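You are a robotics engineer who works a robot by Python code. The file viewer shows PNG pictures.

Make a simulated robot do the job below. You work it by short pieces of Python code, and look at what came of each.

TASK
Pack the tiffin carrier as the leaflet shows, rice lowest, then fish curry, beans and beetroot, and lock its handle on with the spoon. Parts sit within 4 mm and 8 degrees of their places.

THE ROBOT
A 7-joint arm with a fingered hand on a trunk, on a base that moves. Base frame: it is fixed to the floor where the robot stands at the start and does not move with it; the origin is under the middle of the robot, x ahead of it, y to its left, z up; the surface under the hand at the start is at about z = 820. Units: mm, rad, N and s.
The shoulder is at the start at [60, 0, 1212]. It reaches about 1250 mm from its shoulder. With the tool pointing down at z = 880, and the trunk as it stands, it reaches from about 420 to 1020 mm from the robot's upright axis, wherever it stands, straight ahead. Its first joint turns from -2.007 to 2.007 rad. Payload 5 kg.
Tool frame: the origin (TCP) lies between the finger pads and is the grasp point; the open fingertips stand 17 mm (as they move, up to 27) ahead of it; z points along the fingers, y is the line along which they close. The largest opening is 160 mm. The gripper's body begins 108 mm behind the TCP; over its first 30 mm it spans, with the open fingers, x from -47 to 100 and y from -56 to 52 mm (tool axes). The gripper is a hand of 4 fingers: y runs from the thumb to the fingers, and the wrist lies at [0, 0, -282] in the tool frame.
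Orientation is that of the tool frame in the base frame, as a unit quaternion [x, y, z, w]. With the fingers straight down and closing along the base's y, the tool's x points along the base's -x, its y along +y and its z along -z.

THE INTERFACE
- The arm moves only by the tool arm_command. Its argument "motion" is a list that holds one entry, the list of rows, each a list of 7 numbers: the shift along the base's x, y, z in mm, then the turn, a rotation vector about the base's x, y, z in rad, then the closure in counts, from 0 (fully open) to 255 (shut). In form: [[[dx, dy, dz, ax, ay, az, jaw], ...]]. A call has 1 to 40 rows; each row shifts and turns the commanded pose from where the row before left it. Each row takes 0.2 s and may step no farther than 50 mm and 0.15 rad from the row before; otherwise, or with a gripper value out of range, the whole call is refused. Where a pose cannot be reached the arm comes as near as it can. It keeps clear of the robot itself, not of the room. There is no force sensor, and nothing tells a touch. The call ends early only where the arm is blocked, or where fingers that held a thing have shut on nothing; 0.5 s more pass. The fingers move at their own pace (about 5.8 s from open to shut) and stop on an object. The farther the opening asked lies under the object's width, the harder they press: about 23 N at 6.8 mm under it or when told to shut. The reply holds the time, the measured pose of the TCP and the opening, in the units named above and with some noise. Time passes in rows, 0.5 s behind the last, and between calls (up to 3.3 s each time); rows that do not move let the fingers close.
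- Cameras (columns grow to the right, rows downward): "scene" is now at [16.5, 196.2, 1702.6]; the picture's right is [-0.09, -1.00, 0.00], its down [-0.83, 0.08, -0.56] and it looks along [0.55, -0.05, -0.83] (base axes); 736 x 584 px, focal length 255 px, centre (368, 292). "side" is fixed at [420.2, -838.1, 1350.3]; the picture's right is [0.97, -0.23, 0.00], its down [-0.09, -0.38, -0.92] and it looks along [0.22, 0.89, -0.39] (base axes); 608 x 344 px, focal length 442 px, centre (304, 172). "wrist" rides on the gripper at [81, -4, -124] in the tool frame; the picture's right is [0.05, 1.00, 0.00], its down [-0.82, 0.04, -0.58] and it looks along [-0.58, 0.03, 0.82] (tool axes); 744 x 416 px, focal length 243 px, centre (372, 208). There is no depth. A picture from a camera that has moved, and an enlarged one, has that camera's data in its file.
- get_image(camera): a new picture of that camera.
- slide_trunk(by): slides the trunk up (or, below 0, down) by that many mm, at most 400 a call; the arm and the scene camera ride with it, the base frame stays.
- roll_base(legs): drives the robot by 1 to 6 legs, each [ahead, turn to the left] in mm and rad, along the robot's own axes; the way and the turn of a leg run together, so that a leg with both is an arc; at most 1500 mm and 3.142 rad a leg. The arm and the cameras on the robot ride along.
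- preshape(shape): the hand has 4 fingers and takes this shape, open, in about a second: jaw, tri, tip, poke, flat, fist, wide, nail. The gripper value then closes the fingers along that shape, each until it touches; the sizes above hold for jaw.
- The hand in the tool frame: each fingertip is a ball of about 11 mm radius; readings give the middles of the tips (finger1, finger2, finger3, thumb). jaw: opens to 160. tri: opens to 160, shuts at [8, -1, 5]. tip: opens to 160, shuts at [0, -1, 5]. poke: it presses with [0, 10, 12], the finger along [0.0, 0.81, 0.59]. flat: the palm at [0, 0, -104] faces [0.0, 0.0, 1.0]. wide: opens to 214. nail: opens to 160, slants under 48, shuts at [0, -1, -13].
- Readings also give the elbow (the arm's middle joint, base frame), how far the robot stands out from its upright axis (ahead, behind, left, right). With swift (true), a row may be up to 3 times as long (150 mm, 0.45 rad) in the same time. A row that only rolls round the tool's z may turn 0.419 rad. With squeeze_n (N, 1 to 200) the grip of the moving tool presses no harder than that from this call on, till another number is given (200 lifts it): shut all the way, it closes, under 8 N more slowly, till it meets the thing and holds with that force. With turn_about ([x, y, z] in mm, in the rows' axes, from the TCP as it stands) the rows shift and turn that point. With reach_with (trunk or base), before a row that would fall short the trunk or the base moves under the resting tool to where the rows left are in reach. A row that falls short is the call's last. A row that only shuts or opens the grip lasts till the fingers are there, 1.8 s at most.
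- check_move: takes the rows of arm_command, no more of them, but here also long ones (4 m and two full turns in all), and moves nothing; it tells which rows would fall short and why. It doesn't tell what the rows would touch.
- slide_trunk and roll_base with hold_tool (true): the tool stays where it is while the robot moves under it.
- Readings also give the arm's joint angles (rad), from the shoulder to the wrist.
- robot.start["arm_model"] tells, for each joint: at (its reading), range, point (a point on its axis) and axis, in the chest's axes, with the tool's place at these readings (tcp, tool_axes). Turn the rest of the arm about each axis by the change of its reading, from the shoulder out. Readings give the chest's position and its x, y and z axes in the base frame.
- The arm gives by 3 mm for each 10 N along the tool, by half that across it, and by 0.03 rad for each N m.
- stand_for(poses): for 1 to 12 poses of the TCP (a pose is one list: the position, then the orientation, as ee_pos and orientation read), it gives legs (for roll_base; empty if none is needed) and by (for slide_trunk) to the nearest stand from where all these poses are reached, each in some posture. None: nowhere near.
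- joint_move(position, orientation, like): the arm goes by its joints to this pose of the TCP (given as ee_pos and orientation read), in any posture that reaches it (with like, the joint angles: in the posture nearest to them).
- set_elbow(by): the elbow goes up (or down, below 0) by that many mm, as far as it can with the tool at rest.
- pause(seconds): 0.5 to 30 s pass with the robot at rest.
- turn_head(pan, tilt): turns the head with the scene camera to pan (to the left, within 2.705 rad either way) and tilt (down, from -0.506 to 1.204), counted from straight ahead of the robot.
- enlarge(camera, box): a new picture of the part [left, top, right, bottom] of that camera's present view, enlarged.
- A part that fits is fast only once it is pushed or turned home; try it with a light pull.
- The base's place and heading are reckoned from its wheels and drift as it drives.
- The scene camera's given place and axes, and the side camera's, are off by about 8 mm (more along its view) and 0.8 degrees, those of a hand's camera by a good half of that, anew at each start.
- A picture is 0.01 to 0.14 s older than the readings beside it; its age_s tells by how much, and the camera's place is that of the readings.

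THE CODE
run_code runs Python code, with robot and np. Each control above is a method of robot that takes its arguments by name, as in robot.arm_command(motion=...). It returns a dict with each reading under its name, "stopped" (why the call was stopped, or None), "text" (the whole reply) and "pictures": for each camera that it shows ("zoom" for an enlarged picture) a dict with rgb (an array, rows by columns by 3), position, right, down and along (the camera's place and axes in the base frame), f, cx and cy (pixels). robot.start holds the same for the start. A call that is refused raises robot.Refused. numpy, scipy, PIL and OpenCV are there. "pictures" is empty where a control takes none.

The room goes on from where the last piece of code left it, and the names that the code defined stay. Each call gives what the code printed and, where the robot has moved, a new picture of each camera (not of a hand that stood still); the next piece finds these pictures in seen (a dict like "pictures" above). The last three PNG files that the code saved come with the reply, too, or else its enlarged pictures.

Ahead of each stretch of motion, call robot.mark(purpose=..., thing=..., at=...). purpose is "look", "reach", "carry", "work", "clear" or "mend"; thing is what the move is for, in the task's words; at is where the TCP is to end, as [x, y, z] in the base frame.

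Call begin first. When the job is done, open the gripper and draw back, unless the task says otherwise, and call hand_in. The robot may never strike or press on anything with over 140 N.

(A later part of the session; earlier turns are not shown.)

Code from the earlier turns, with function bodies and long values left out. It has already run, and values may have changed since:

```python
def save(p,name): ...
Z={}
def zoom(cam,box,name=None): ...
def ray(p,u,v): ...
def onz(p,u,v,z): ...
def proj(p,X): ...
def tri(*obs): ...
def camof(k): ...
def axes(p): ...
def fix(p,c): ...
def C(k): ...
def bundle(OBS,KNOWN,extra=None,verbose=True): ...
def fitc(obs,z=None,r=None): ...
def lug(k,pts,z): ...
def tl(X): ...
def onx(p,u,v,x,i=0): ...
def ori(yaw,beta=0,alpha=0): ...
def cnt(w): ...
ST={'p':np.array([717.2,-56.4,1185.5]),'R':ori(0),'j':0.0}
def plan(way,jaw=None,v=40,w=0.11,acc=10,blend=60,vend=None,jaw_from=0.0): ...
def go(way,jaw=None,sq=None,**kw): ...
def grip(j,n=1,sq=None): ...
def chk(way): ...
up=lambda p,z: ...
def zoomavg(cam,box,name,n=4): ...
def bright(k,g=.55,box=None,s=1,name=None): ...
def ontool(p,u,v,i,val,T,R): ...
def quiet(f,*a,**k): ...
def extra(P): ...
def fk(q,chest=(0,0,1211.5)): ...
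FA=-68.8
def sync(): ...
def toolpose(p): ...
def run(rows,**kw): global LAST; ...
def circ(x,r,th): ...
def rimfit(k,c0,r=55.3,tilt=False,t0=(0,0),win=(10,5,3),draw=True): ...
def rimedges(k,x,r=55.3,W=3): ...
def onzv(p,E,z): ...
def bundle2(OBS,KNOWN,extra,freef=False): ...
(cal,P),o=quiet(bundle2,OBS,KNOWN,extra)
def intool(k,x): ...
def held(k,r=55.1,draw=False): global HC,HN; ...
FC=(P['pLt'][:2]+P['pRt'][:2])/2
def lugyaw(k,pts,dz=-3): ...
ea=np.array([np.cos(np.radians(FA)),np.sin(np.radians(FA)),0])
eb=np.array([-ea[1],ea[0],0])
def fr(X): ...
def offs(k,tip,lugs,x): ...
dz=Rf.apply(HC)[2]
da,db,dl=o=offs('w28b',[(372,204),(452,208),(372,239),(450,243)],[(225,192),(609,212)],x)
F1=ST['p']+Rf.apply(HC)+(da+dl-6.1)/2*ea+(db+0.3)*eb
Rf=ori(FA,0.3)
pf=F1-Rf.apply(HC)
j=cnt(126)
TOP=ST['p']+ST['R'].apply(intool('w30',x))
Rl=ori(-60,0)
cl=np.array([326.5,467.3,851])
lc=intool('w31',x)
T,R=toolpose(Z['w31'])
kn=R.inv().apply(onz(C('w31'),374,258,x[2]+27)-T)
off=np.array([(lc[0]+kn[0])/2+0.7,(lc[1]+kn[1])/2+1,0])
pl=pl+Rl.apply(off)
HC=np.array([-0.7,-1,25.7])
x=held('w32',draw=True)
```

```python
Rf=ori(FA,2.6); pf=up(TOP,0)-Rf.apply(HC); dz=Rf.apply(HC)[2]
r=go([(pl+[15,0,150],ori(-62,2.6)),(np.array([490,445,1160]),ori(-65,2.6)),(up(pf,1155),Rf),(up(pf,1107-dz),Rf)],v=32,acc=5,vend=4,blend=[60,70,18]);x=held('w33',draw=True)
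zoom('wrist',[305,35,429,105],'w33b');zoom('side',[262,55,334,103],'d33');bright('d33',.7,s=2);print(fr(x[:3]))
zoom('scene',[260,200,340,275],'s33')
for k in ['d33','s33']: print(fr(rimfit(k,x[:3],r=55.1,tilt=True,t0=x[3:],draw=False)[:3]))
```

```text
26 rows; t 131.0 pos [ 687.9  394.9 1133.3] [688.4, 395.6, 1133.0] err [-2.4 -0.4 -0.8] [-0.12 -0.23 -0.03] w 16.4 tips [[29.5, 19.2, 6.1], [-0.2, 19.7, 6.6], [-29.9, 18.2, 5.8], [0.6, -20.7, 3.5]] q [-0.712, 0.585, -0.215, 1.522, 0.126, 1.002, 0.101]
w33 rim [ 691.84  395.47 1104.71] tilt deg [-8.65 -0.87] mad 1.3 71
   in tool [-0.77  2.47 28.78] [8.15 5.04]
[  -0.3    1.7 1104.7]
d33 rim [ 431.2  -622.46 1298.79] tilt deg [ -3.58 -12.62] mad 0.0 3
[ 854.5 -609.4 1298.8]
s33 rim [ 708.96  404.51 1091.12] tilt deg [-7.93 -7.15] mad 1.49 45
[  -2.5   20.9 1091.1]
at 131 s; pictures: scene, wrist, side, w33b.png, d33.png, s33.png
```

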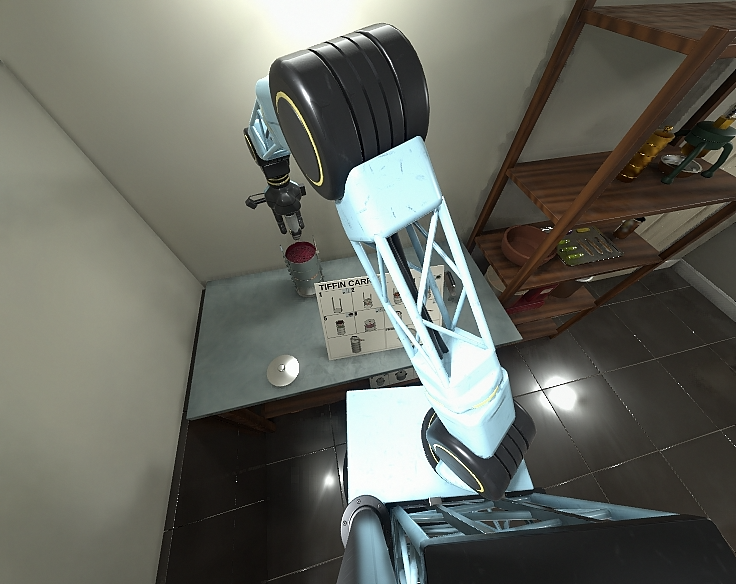

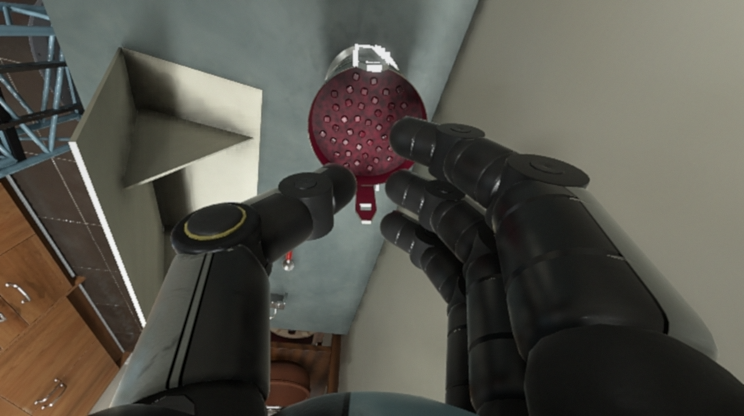

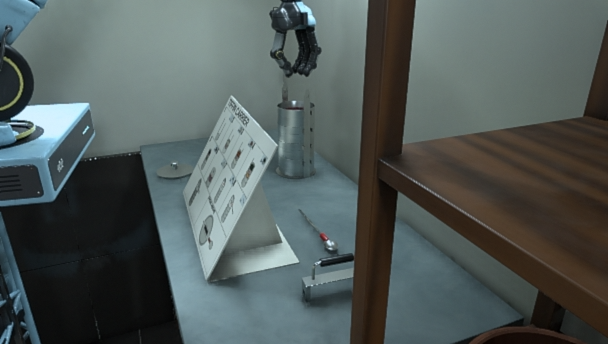

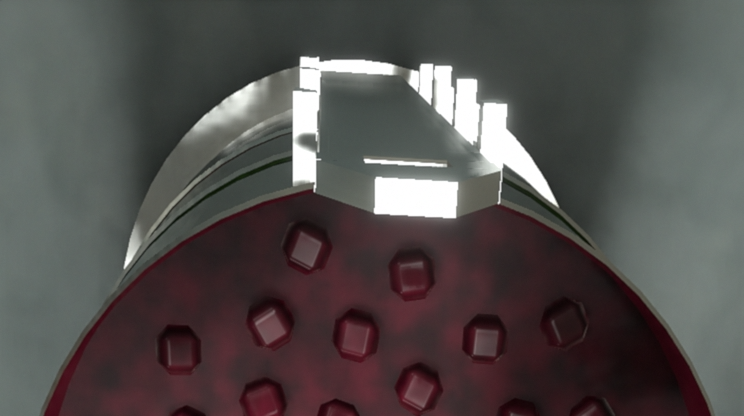

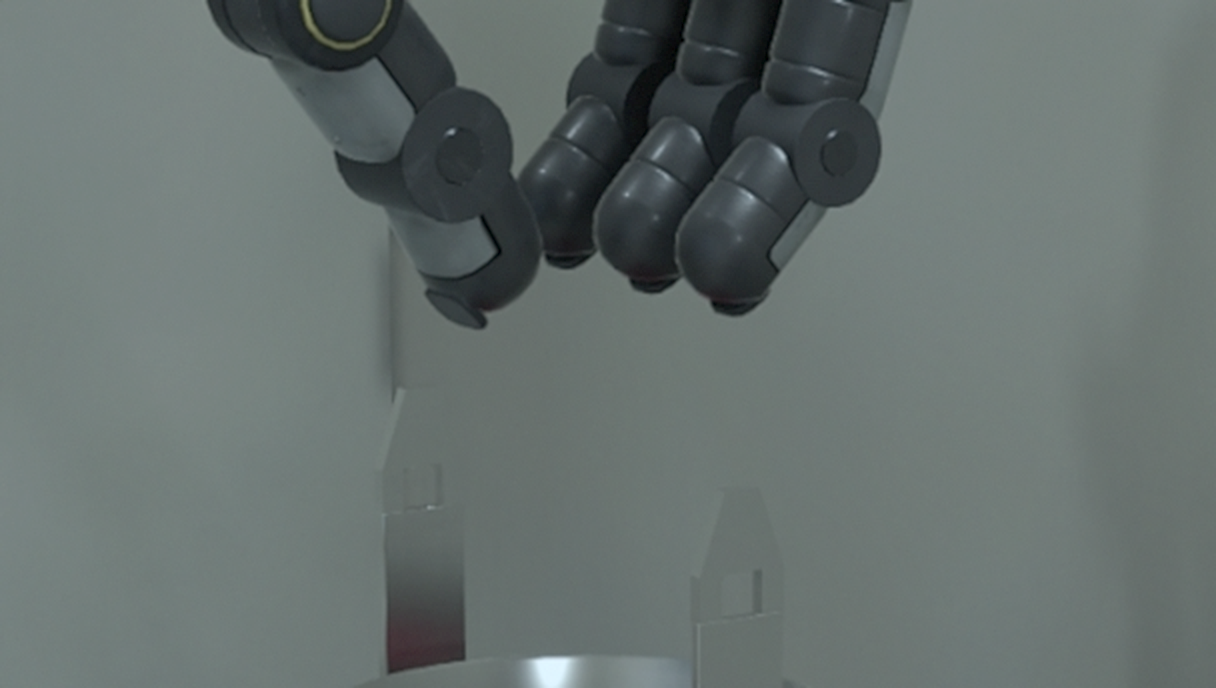

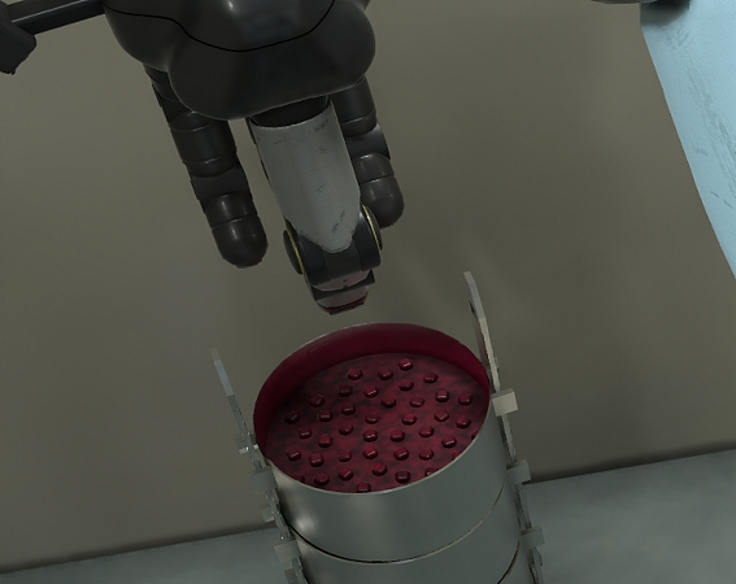

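```python
zoom('scene',[245,335,325,405],'s34');x=rimfit('s34',[326,467,829.5],r=55.1,win=(14,6,3))
E=rimedges('s34',x,r=55.1);c=fitc([('s34',E)],z=830)[0];print(c)
x0=rimfit('s_rice',[326,467,829.5],r=55.1,win=(14,6,3),draw=False);c0=fitc([('s_rice',rimedges('s_rice',x0,r=55.1))],z=830)[0];print(c0)
pl=pl+[c[0]-c0[0],c[1]-c0[1],-1.5];print(pl)
assert np.linalg.norm(c[:2]-c0[:2])<15
robot.mark(purpose='mend',thing='lid',at=pl.round().tolist())
r=go([(np.array([520,440,1135]),ori(-65,0)),(up(pl,1020),Rl),(up(pl,890),Rl)],jaw=cnt(40),v=44,acc=12,vend=8,blend=[70,70])
zoom('wrist',[200,30,545,240],'w34');x=rimfit('w34',[*c[:2],830],r=55.1,win=(12,5,3));lc=intool('w34',x);print(lc)
```

```text
s34 rim [325.76 466.17 829.01] tilt deg [0. 0.] mad 0.01 180
[325.414 465.831 830.     55.04 ]
s_rice rim [325.39 468.05 829.33] tilt deg [0. 0.] mad 0.23 180
[325.275 467.89  830.     55.115]
[327.299 469.51  855.429]
17 rows; t 134.8 pos [325.4 469.1 888.9] [326.1, 469.4, 885.6] err [-1.9 -0.4 -1.1] [ 0.14 -0.14 -0.21] w 40.0 tips [[29.9, 30.1, 5.6], [-0.2, 29.7, 5.7], [-29.7, 30.5, 6.6], [0.9, -33.3, 4.3]] q [-1.105, 0.646, -0.058, 2.136, 0.099, 0.356, 0.445]
w34 rim [324.27 466.6  830.97] tilt deg [0. 0.] mad 0.24 128
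[-1.634 -2.389 57.962]
at 135 s; pictures: scene, wrist, side, s34.png, w34.png, fit.png
```

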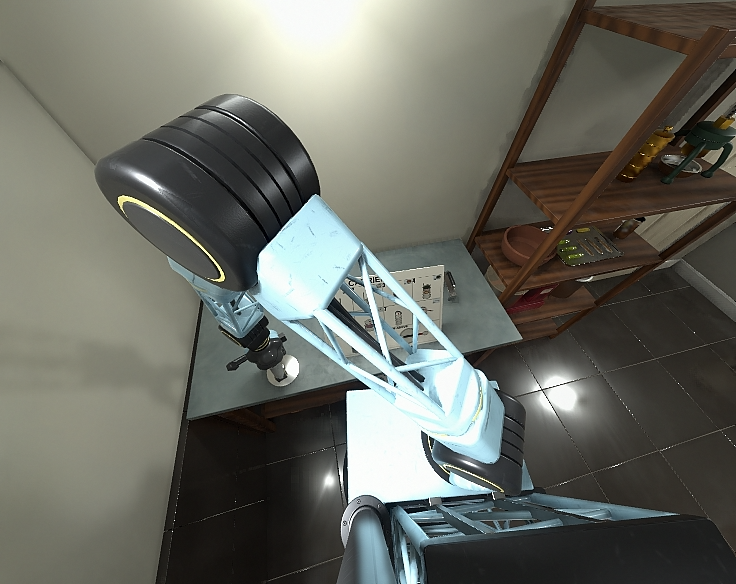

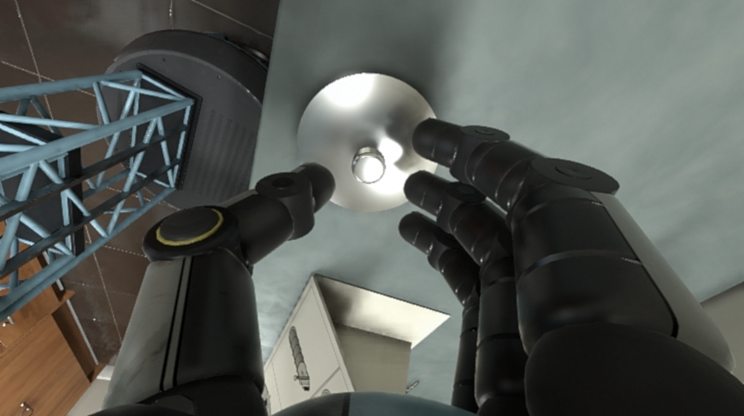

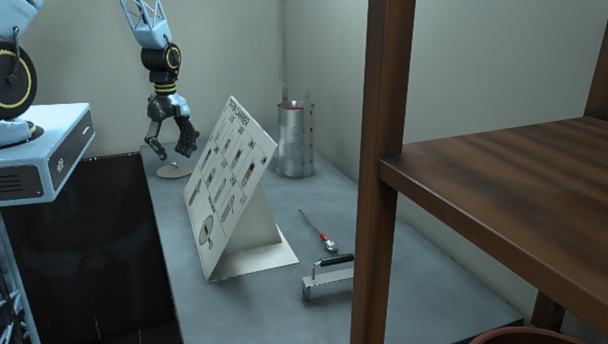

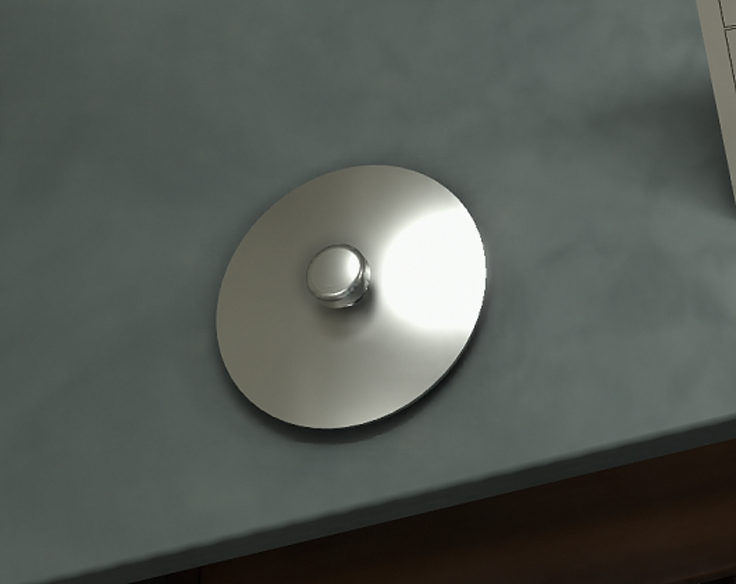

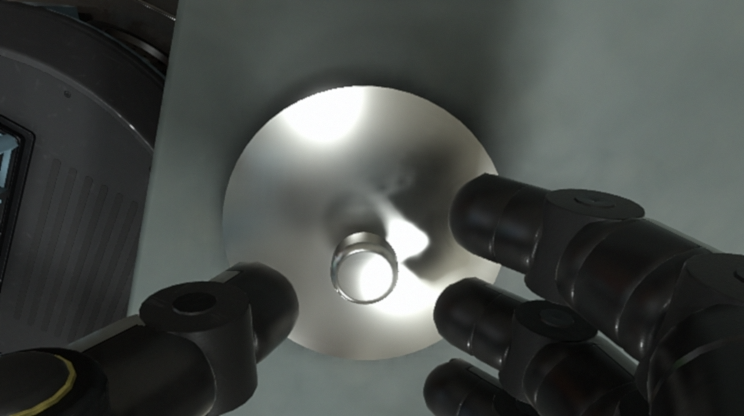

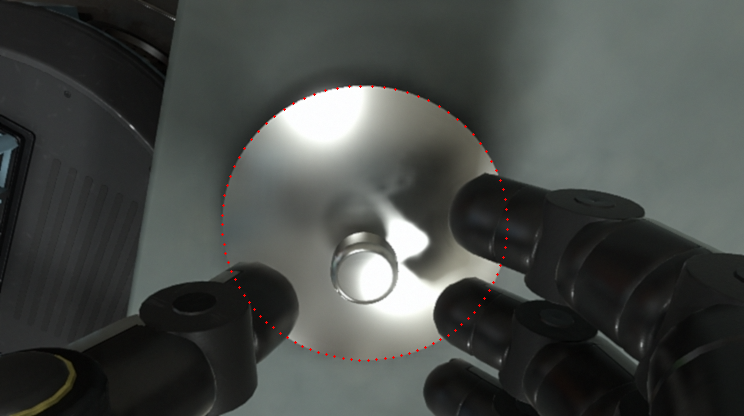

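```python
T,R=toolpose(Z['w34']);a=ontool(C('w34'),470,312,2,6,T,R);b=ontool(C('w34'),258,302,2,4,T,R);print(a,b)
x0=np.clip((a[0]+b[0])/2,-1.2,0.3)
pl=pl+Rl.apply([lc[0]-x0,lc[1]+0.5,0]); pl[2]=ST['p'][2]-lc[2]+19+5.0;print(pl)
robot.mark(purpose='mend',thing='lid',at=pl.round().tolist())
r=run(plan([(pl,Rl)],v=16,acc=7,vend=5)+[[0,0,0,0,0,0,cnt(3)]],squeeze_n=14)
r=go([(pl+[0,0,10],Rl)],v=6,acc=4,vend=8)
HC=np.array([-0.7,-1,24.5]);HN=Rl.inv().apply([0,0,1]);x=held('w35')
r=robot.pause(seconds=1.0);print(r['gripper_width'],r['fingertips']);x=held('w36',draw=True);zoom('side',[135,120,215,185],'d36');bright('d36',.7,s=2)
```

```text
[ 0.5 29.8  6. ] [  1.6 -33.5   4. ]
[326.631 466.89  856.038]
6 rows; t 138.7 pos [325.6 465.7 855.9] [324.5, 466.3, 856.0] err [-1.  -1.2 -0.2] [ 0.27 -0.26 -0.22] w 8.9 tips [[30.6, 3.4, 3.2], [0.5, 24.2, 7.6], [-30.0, 3.1, 3.1], [-0.1, -17.5, 2.6]] q [-1.096, 0.707, -0.047, 2.138, 0.103, 0.291, 0.44]
3 rows; t 139.8 pos [322.8 466.6 864.4] [324.4, 465.3, 864.1] err [-3.8 -0.3 -1.6] [ 0.31 -0.08 -0.27] w 8.9 tips [[30.0, 1.7, 4.6], [0.5, 24.2, 7.6], [-30.0, 3.1, 3.1], [-0.2, -17.2, 2.9]] q [-1.096, 0.688, -0.049, 2.14, 0.101, 0.309, 0.442]
w35 rim [324.01 468.08 839.03] tilt deg [-2.14  3.06] mad 0.21 121
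   in tool [ 0.58  1.71 25.37] [0.57 3.94]
8.9 [[30.0, 1.7, 4.6], [0.5, 24.2, 7.6], [-30.0, 3.1, 3.1], [-0.2, -17.2, 2.9]]
w36 rim [323.85 468.03 839.19] tilt deg [-2.14  2.89] mad 0.25 125
   in tool [ 0.6   1.69 25.33] [0.64 3.77]
at 141 s; pictures: scene, wrist, side, w36.png, fit.png, d36.png
```

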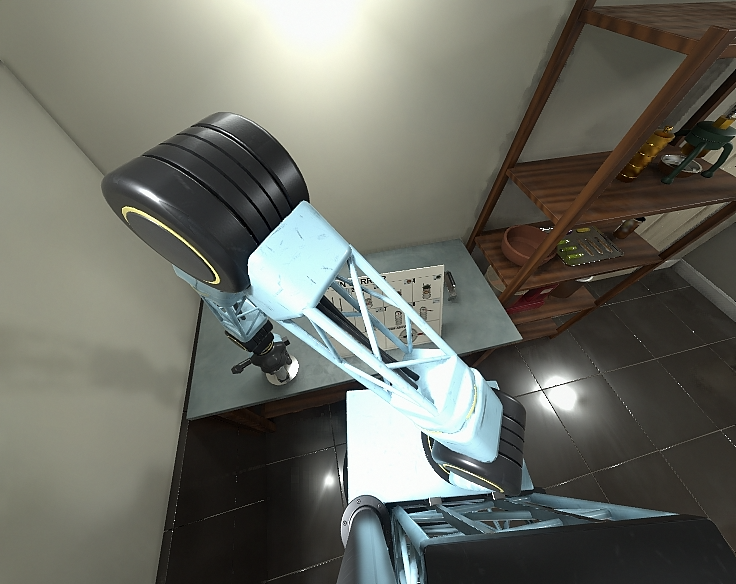

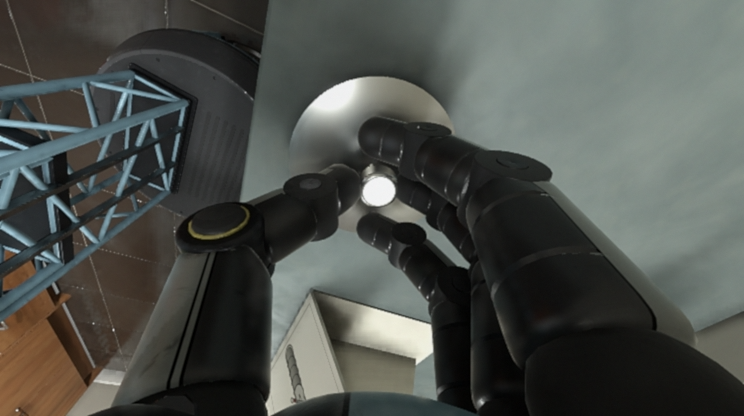

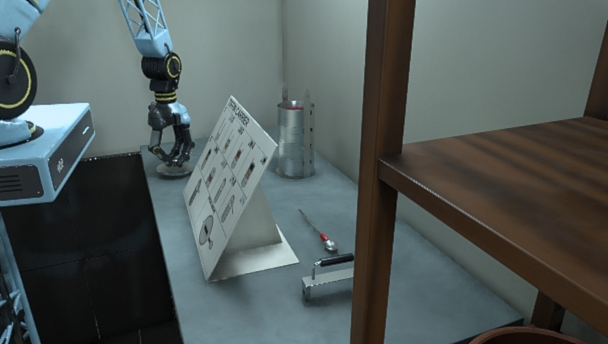

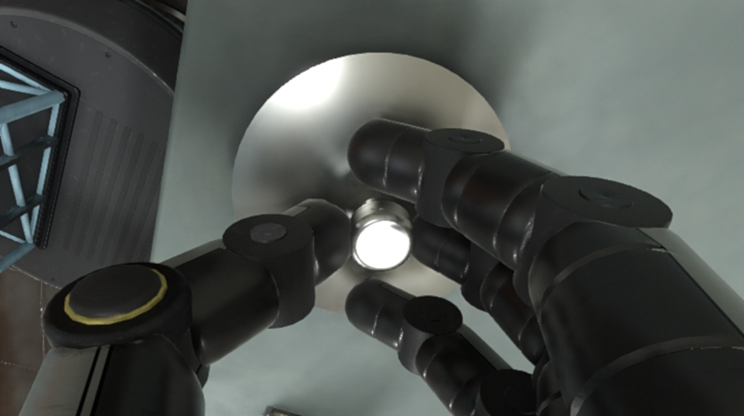

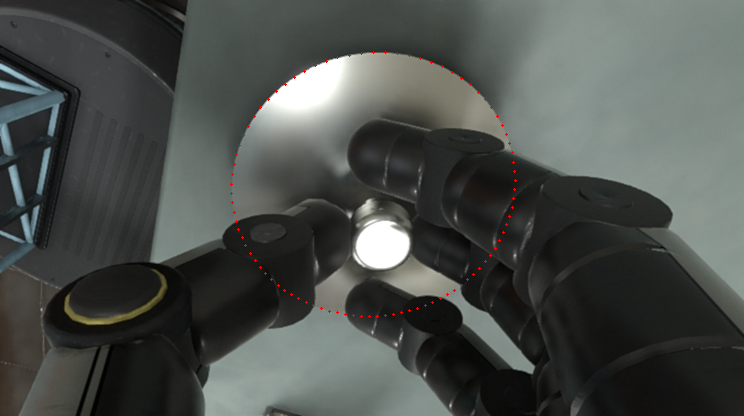

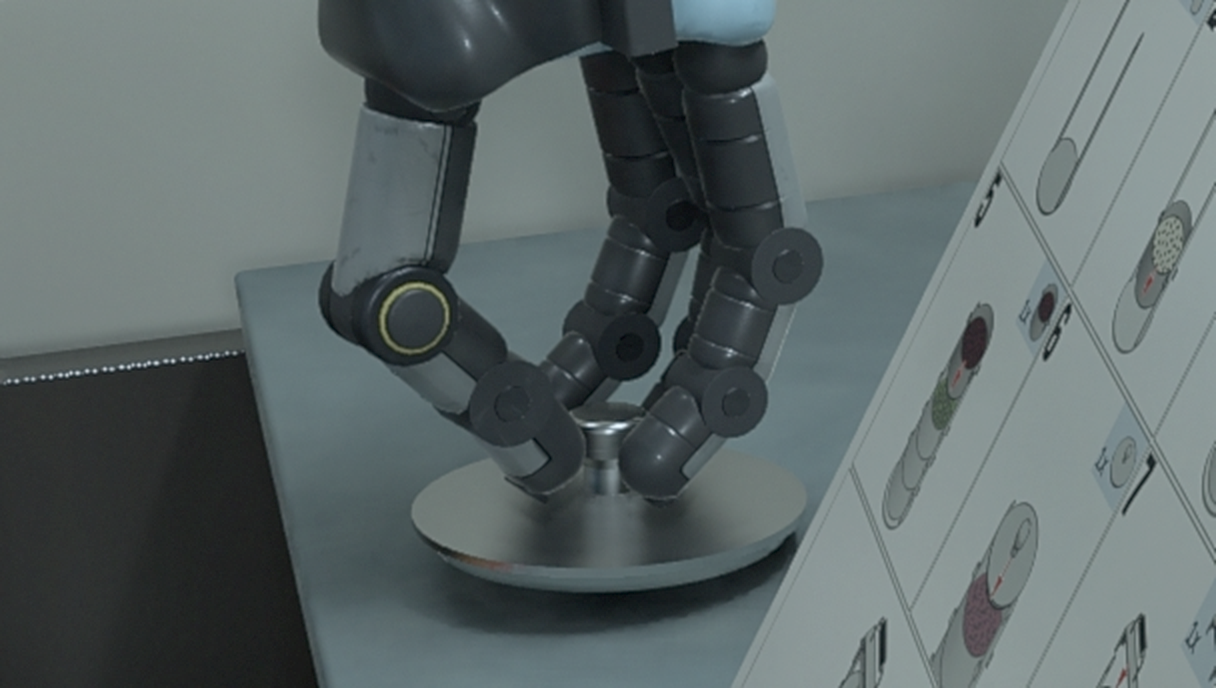

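```python
Rf=ori(FA,3.8,0.7); pf=up(TOP,0)-Rf.apply(HC); dz=Rf.apply(HC)[2];print(Rf.apply(HN))
robot.mark(purpose='carry',thing='lid',at=up(pf,1058).round().tolist())
r=go([(pl+[15,0,150],ori(-62,3.8,.7)),(np.array([490,445,1160]),ori(-65,3.8,.7)),(up(pf,1153),Rf),(up(pf,1107-dz),Rf)],v=32,acc=5,vend=4,blend=[60,70,18]);x=held('w37',draw=True)
zoom('wrist',[305,35,429,105],'w37b');zoom('side',[262,55,334,103],'d37');bright('d37',.7,s=2);print(fr(x[:3]))
```

```text
[-0.    -0.001  1.   ]
26 rows; t 146.2 pos [ 686.4  390.  1130.9] [685.8, 391.5, 1129.0] err [-2.1 -2.2 -1.2] [ 0.21  0.   -0.14] w 7.5 tips [[29.5, 0.9, 3.7], [0.5, 24.2, 7.6], [-29.4, 1.6, 3.6], [0.4, -18.3, 3.9]] q [-0.714, 0.569, -0.225, 1.555, 0.155, 0.963, 0.075]
w37 rim [ 689.45  392.2  1105.17] tilt deg [ 0.44 -0.81] mad 0.24 119
   in tool [ 0.57  1.88 25.95] [0.78 2.95]
[   1.9   -1.7 1105.2]
at 146 s; pictures: scene, wrist, side, fit.png, w37b.png, d37.png
```

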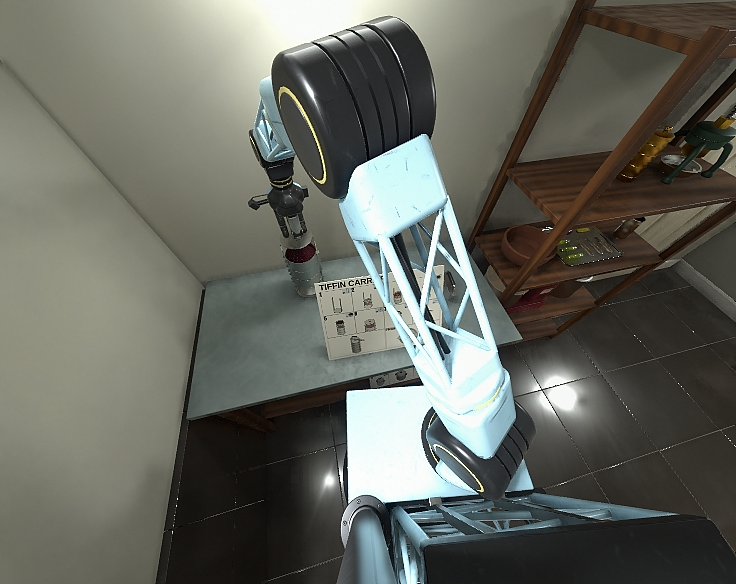

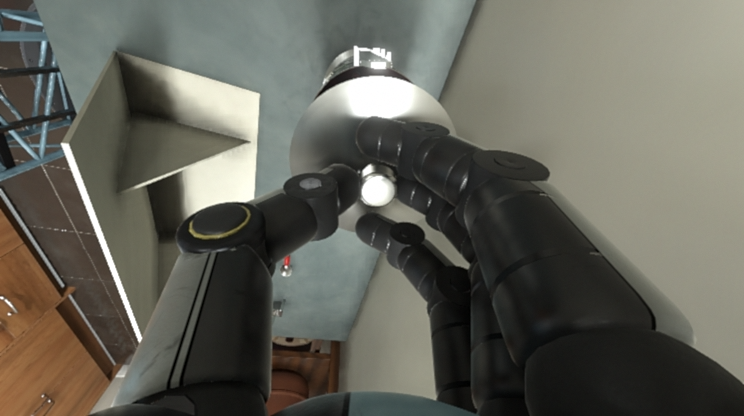

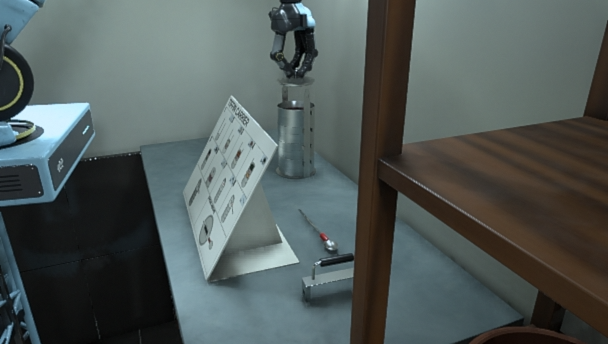

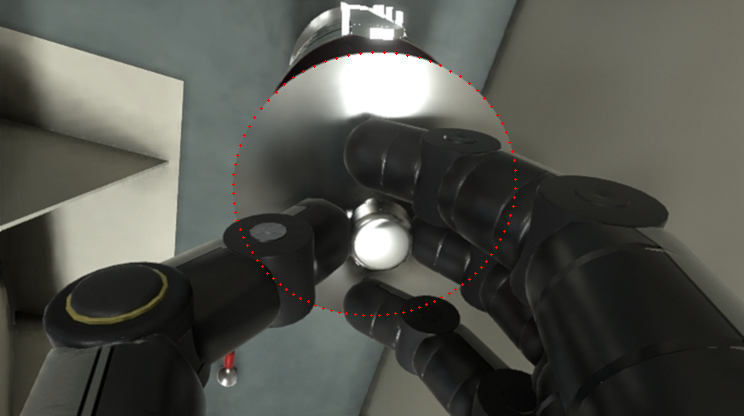

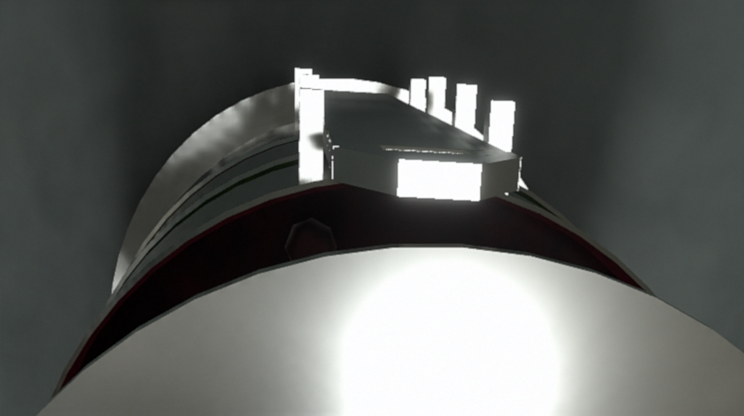

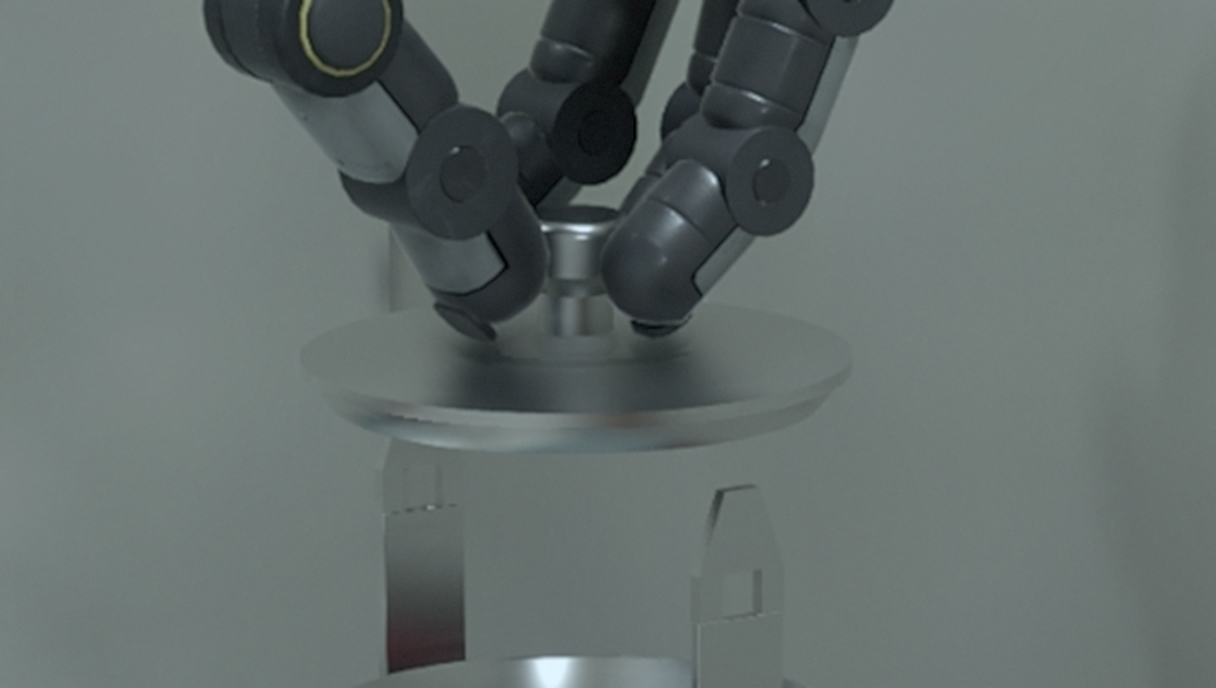

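```python
t=np.mean([fr(onz(C('w37b'),u,v,1089)) for u,v in [(398,159),(481,163),(397,196),(480,200)]],0);c=fr(x[:3]);e=fr(onz(C('w37b'),445,244,x[2]));print(t,c,e)
da=t[0]+58.5-c[0];db=t[1]-c[1];print(da,db);assert abs(da)<3 and abs(db)<3
F1=ST['p']+Rf.apply(HC)+da*ea+(db+.2)*eb
Rf=ori(FA,3.2,0.7); pf=F1-Rf.apply(HC);dz=Rf.apply(HC)[2]
r=go([(up(pf,1128),Rf),(up(pf,1034-dz),Rf)],v=12,acc=3,vend=2.5,blend=[2]);x=held('w38');print(fr(x[:3]))
zoom('side',[260,75,332,123],'d38');bright('d38',.7,s=2)
```

```text
[ -57.275   -2.125 1089.   ] [   1.9   -1.7 1105.2] [ -53.3   -2.8 1105.2]
-0.6749999999999914 -0.42500000000000004
11 rows; t 148.6 pos [ 686.5  390.6 1058.1] [686.3, 392.3, 1059.3] err [-1.8 -2.2 -1.7] [ 0.07  0.03 -0.13] w 7.5 tips [[29.5, 0.9, 3.7], [0.1, 23.0, 7.1], [-29.4, 1.6, 3.6], [0.4, -18.3, 3.9]] q [-0.714, 0.646, -0.225, 1.593, 0.183, 0.864, 0.054]
w38 rim [ 689.56  393.31 1032.36] tilt deg [-0.48  2.17] mad 0.47 116
   in tool [ 1.05  2.4  25.88] [0.44 5.39]
[   0.9   -1.2 1032.4]
at 149 s; pictures: scene, wrist, side, w38.png, d38.png
```

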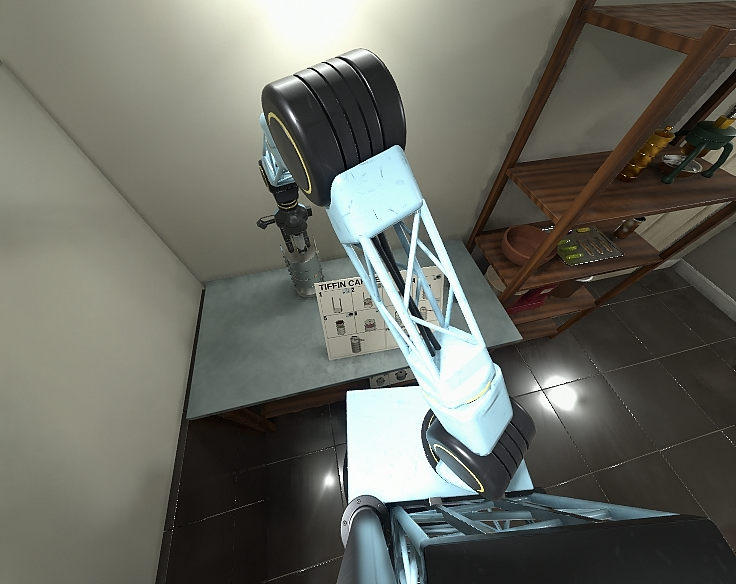

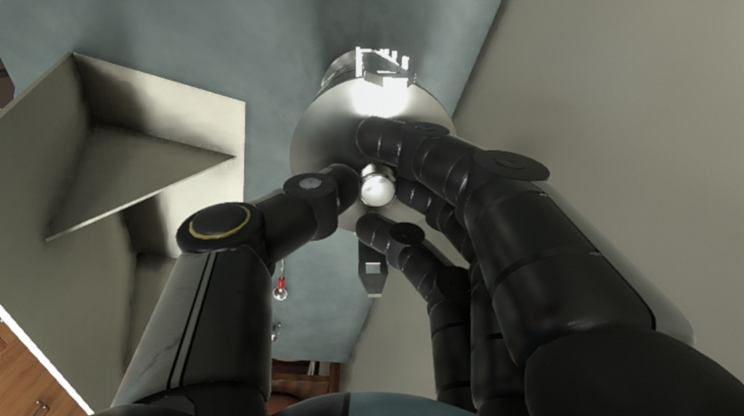

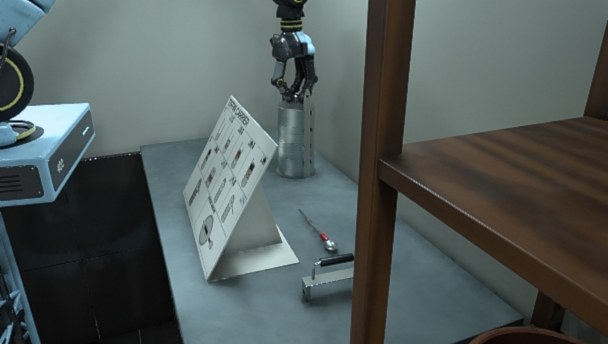

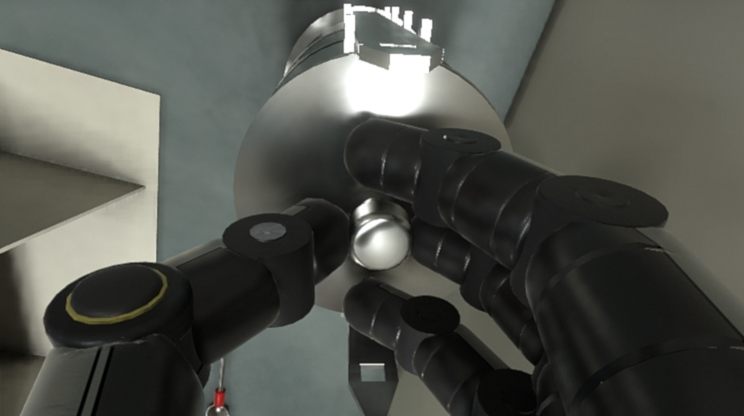

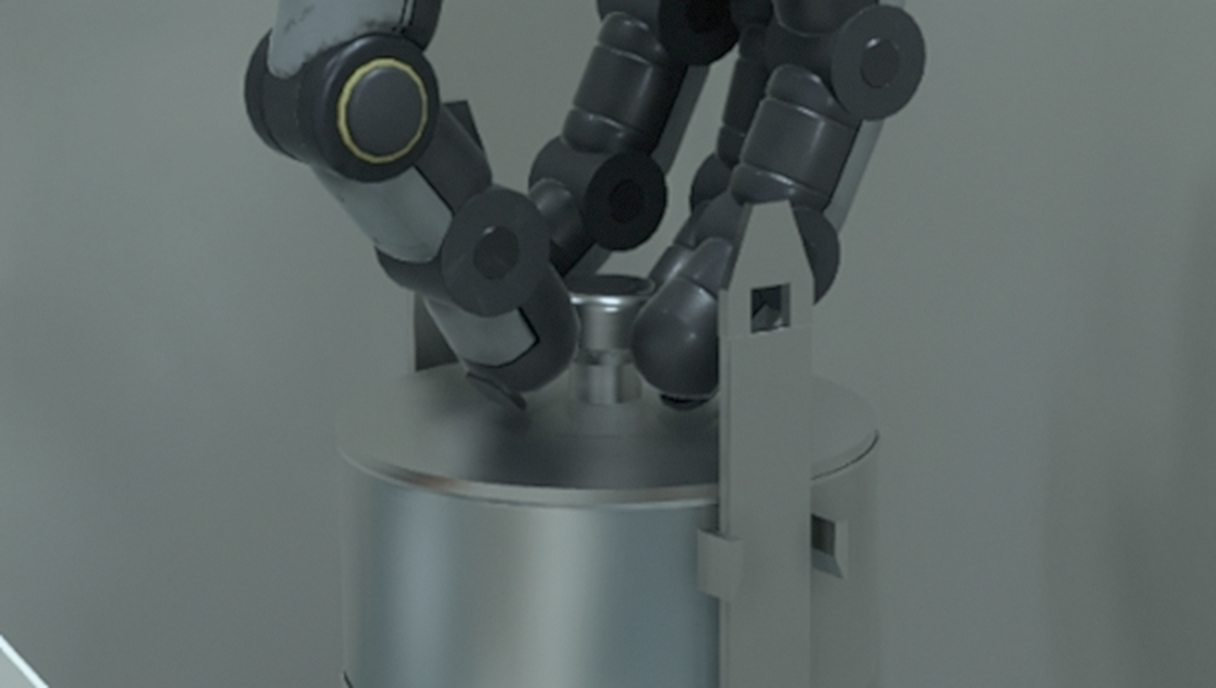

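```python
b1=tri((C('d_handle'),256,113),(C('w15h'),201,341),(C('s_right'),460,355));b2=tri((C('d_handle'),417,84),(C('w15h'),365,337),(C('w_a'),227,126));print(b1,b2)
hp=np.array([P['h1'],P['h2'],onz(C('w_a'),236,181,857),onz(C('w_a'),276,180,857)]);print(hp,hp.mean(0));d=hp[2:].mean(0)-hp[:2].mean(0);print(np.linalg.norm(d),np.degrees(np.arctan2(d[1],d[0])))
r=run([[0,0,-0.8,0,0,0,ST['j']]])
robot.mark(purpose='clear',thing='lid',at=up(pf,1125).round().tolist())
j=cnt(40);ST['j']=j
r=run([[0,0,0,0,0,0,j]]+plan([(up(pf,1125),Rf)],v=30,acc=7,vend=16))
zoom('wrist',[230,25,520,245],'w39');zoom('side',[260,75,332,123],'d39');bright('d39',.7,s=2)
```

```text
(array([ 605.4, -193.5,  892.9]), [0.4, 0.6, 0.9]) (array([ 668.3, -190.1,  892.5]), [0.4, 0.4, 0.5])
[[ 574.035 -182.241  857.681]
 [ 575.879 -208.728  857.566]
 [ 700.553 -200.503  857.   ]
 [ 698.525 -173.884  857.   ]] [ 637.248 -191.339  857.312]
124.8590840526252 3.807142042773343
1 rows; t 149.1 pos [ 685.5  390.4 1059.8] [685.8, 392.4, 1059.1] err [-2.8 -2.4  0.8] [ 0.03  0.06 -0.15] w 7.5 tips [[29.5, 0.9, 3.7], [0.1, 23.0, 7.1], [-29.4, 1.6, 3.6], [0.4, -18.3, 3.9]] q [-0.716, 0.646, -0.225, 1.597, 0.182, 0.86, 0.056]
6 rows; t 152.2 pos [ 686.3  393.2 1124.8] [686.1, 393.3, 1124.5] err [-2.   0.3 -0.2] [ 0.01  0.05 -0.18] w 40.5 tips [[29.6, 30.6, 5.6], [0.2, 30.7, 5.9], [-30.3, 29.6, 6.0], [0.3, -32.2, 4.4]] q [-0.719, 0.583, -0.23, 1.546, 0.159, 0.972, 0.075]
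at 152 s; pictures: scene, wrist, side, w39.png, d39.png
```

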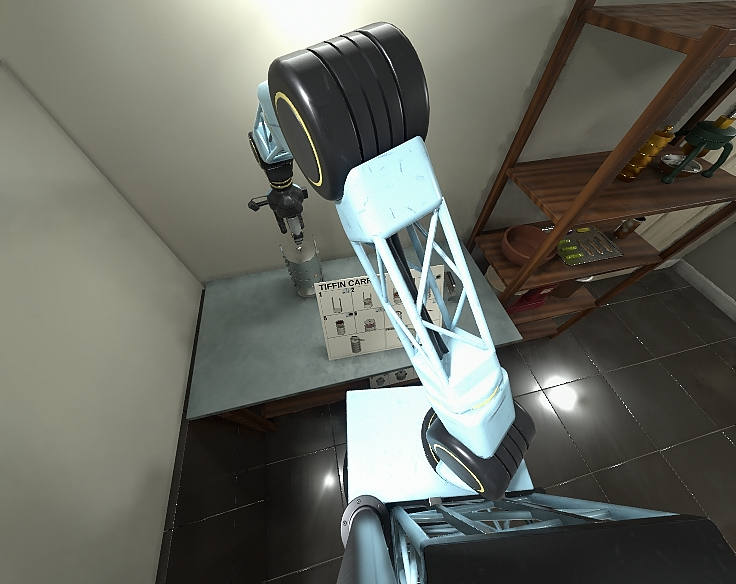

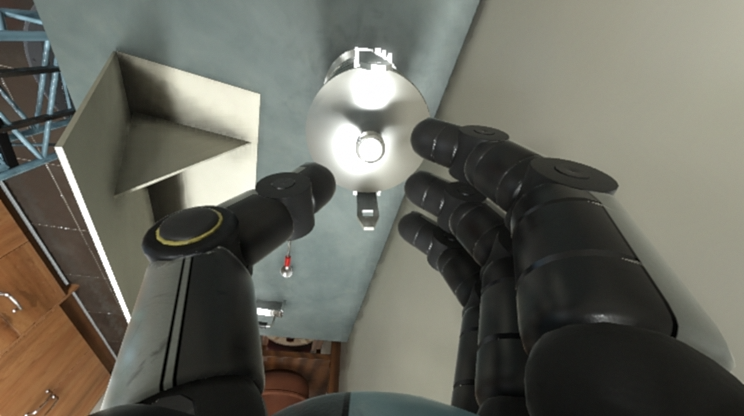

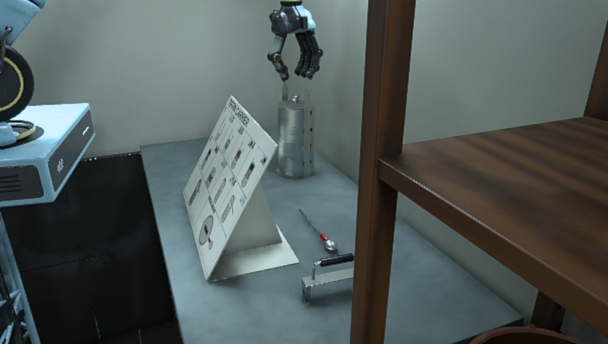

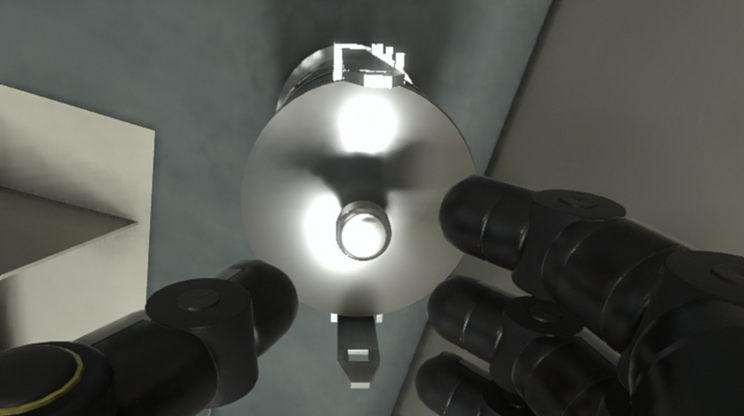

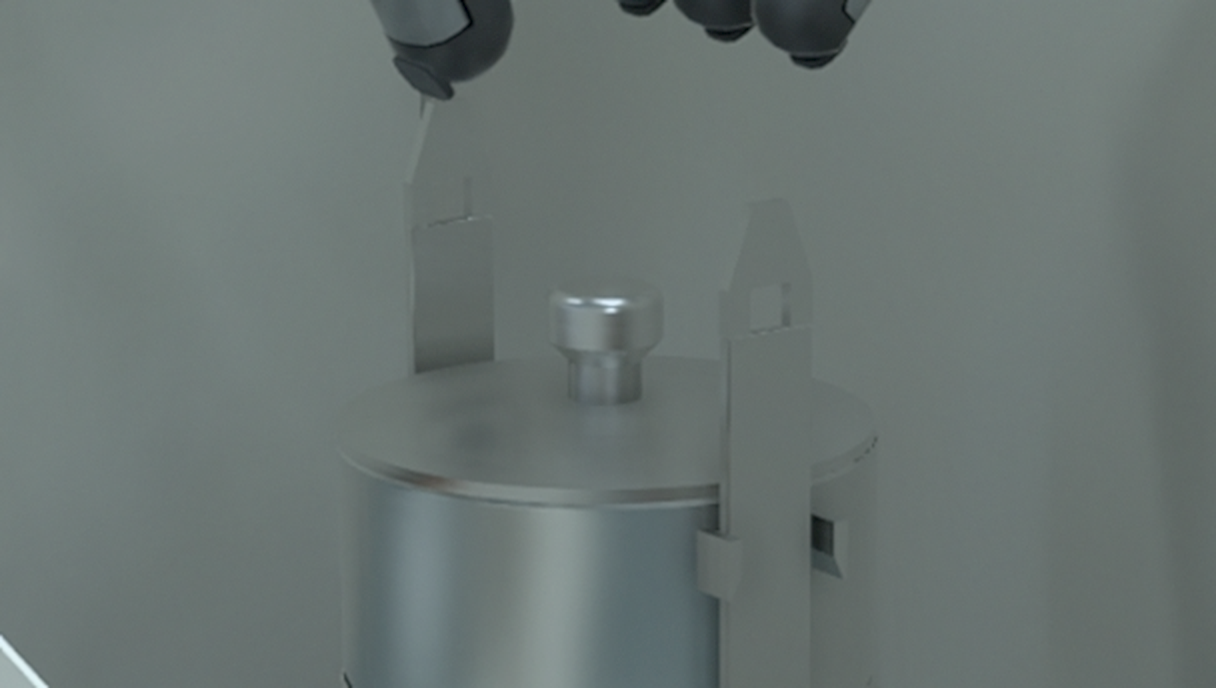

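```python
Rh=ori(3.6,0); ch=np.array([638.3,-191.5,892.5]); ph=ch-Rh.apply([0,-1.5,5])
robot.mark(purpose='reach',thing='handle',at=ph.round().tolist())
r=go([(np.array([700,200,1135]),ori(-45,1)),(np.array([665,-150,1090]),ori(0,0)),(up(ph,1000),Rh),(up(ph,930),Rh)],jaw=cnt(36),v=46,acc=12,vend=8,blend=[70,60,35])
zoom('wrist',[200,35,545,255],'w40');zoom('side',[270,205,380,310],'d40');bright('d40',.7,s=2);zoom('scene',[425,245,495,315],'s40');bright('s40',.6)
```

```text
21 rows; t 156.9 pos [ 635.4 -192.6  930.4] [636.1, -192.5, 929.0] err [-2.8 -2.6  0.4] [-0.12  0.26 -0.14] w 35.0 tips [[30.0, 28.2, 7.1], [0.1, 28.9, 7.4], [-29.4, 29.6, 6.9], [0.2, -31.4, 4.2]] q [0.271, 0.649, -0.063, 1.957, 0.07, 0.543, -2.012]
at 157 s; pictures: scene, wrist, side, w40.png, d40.png, s40.png
```

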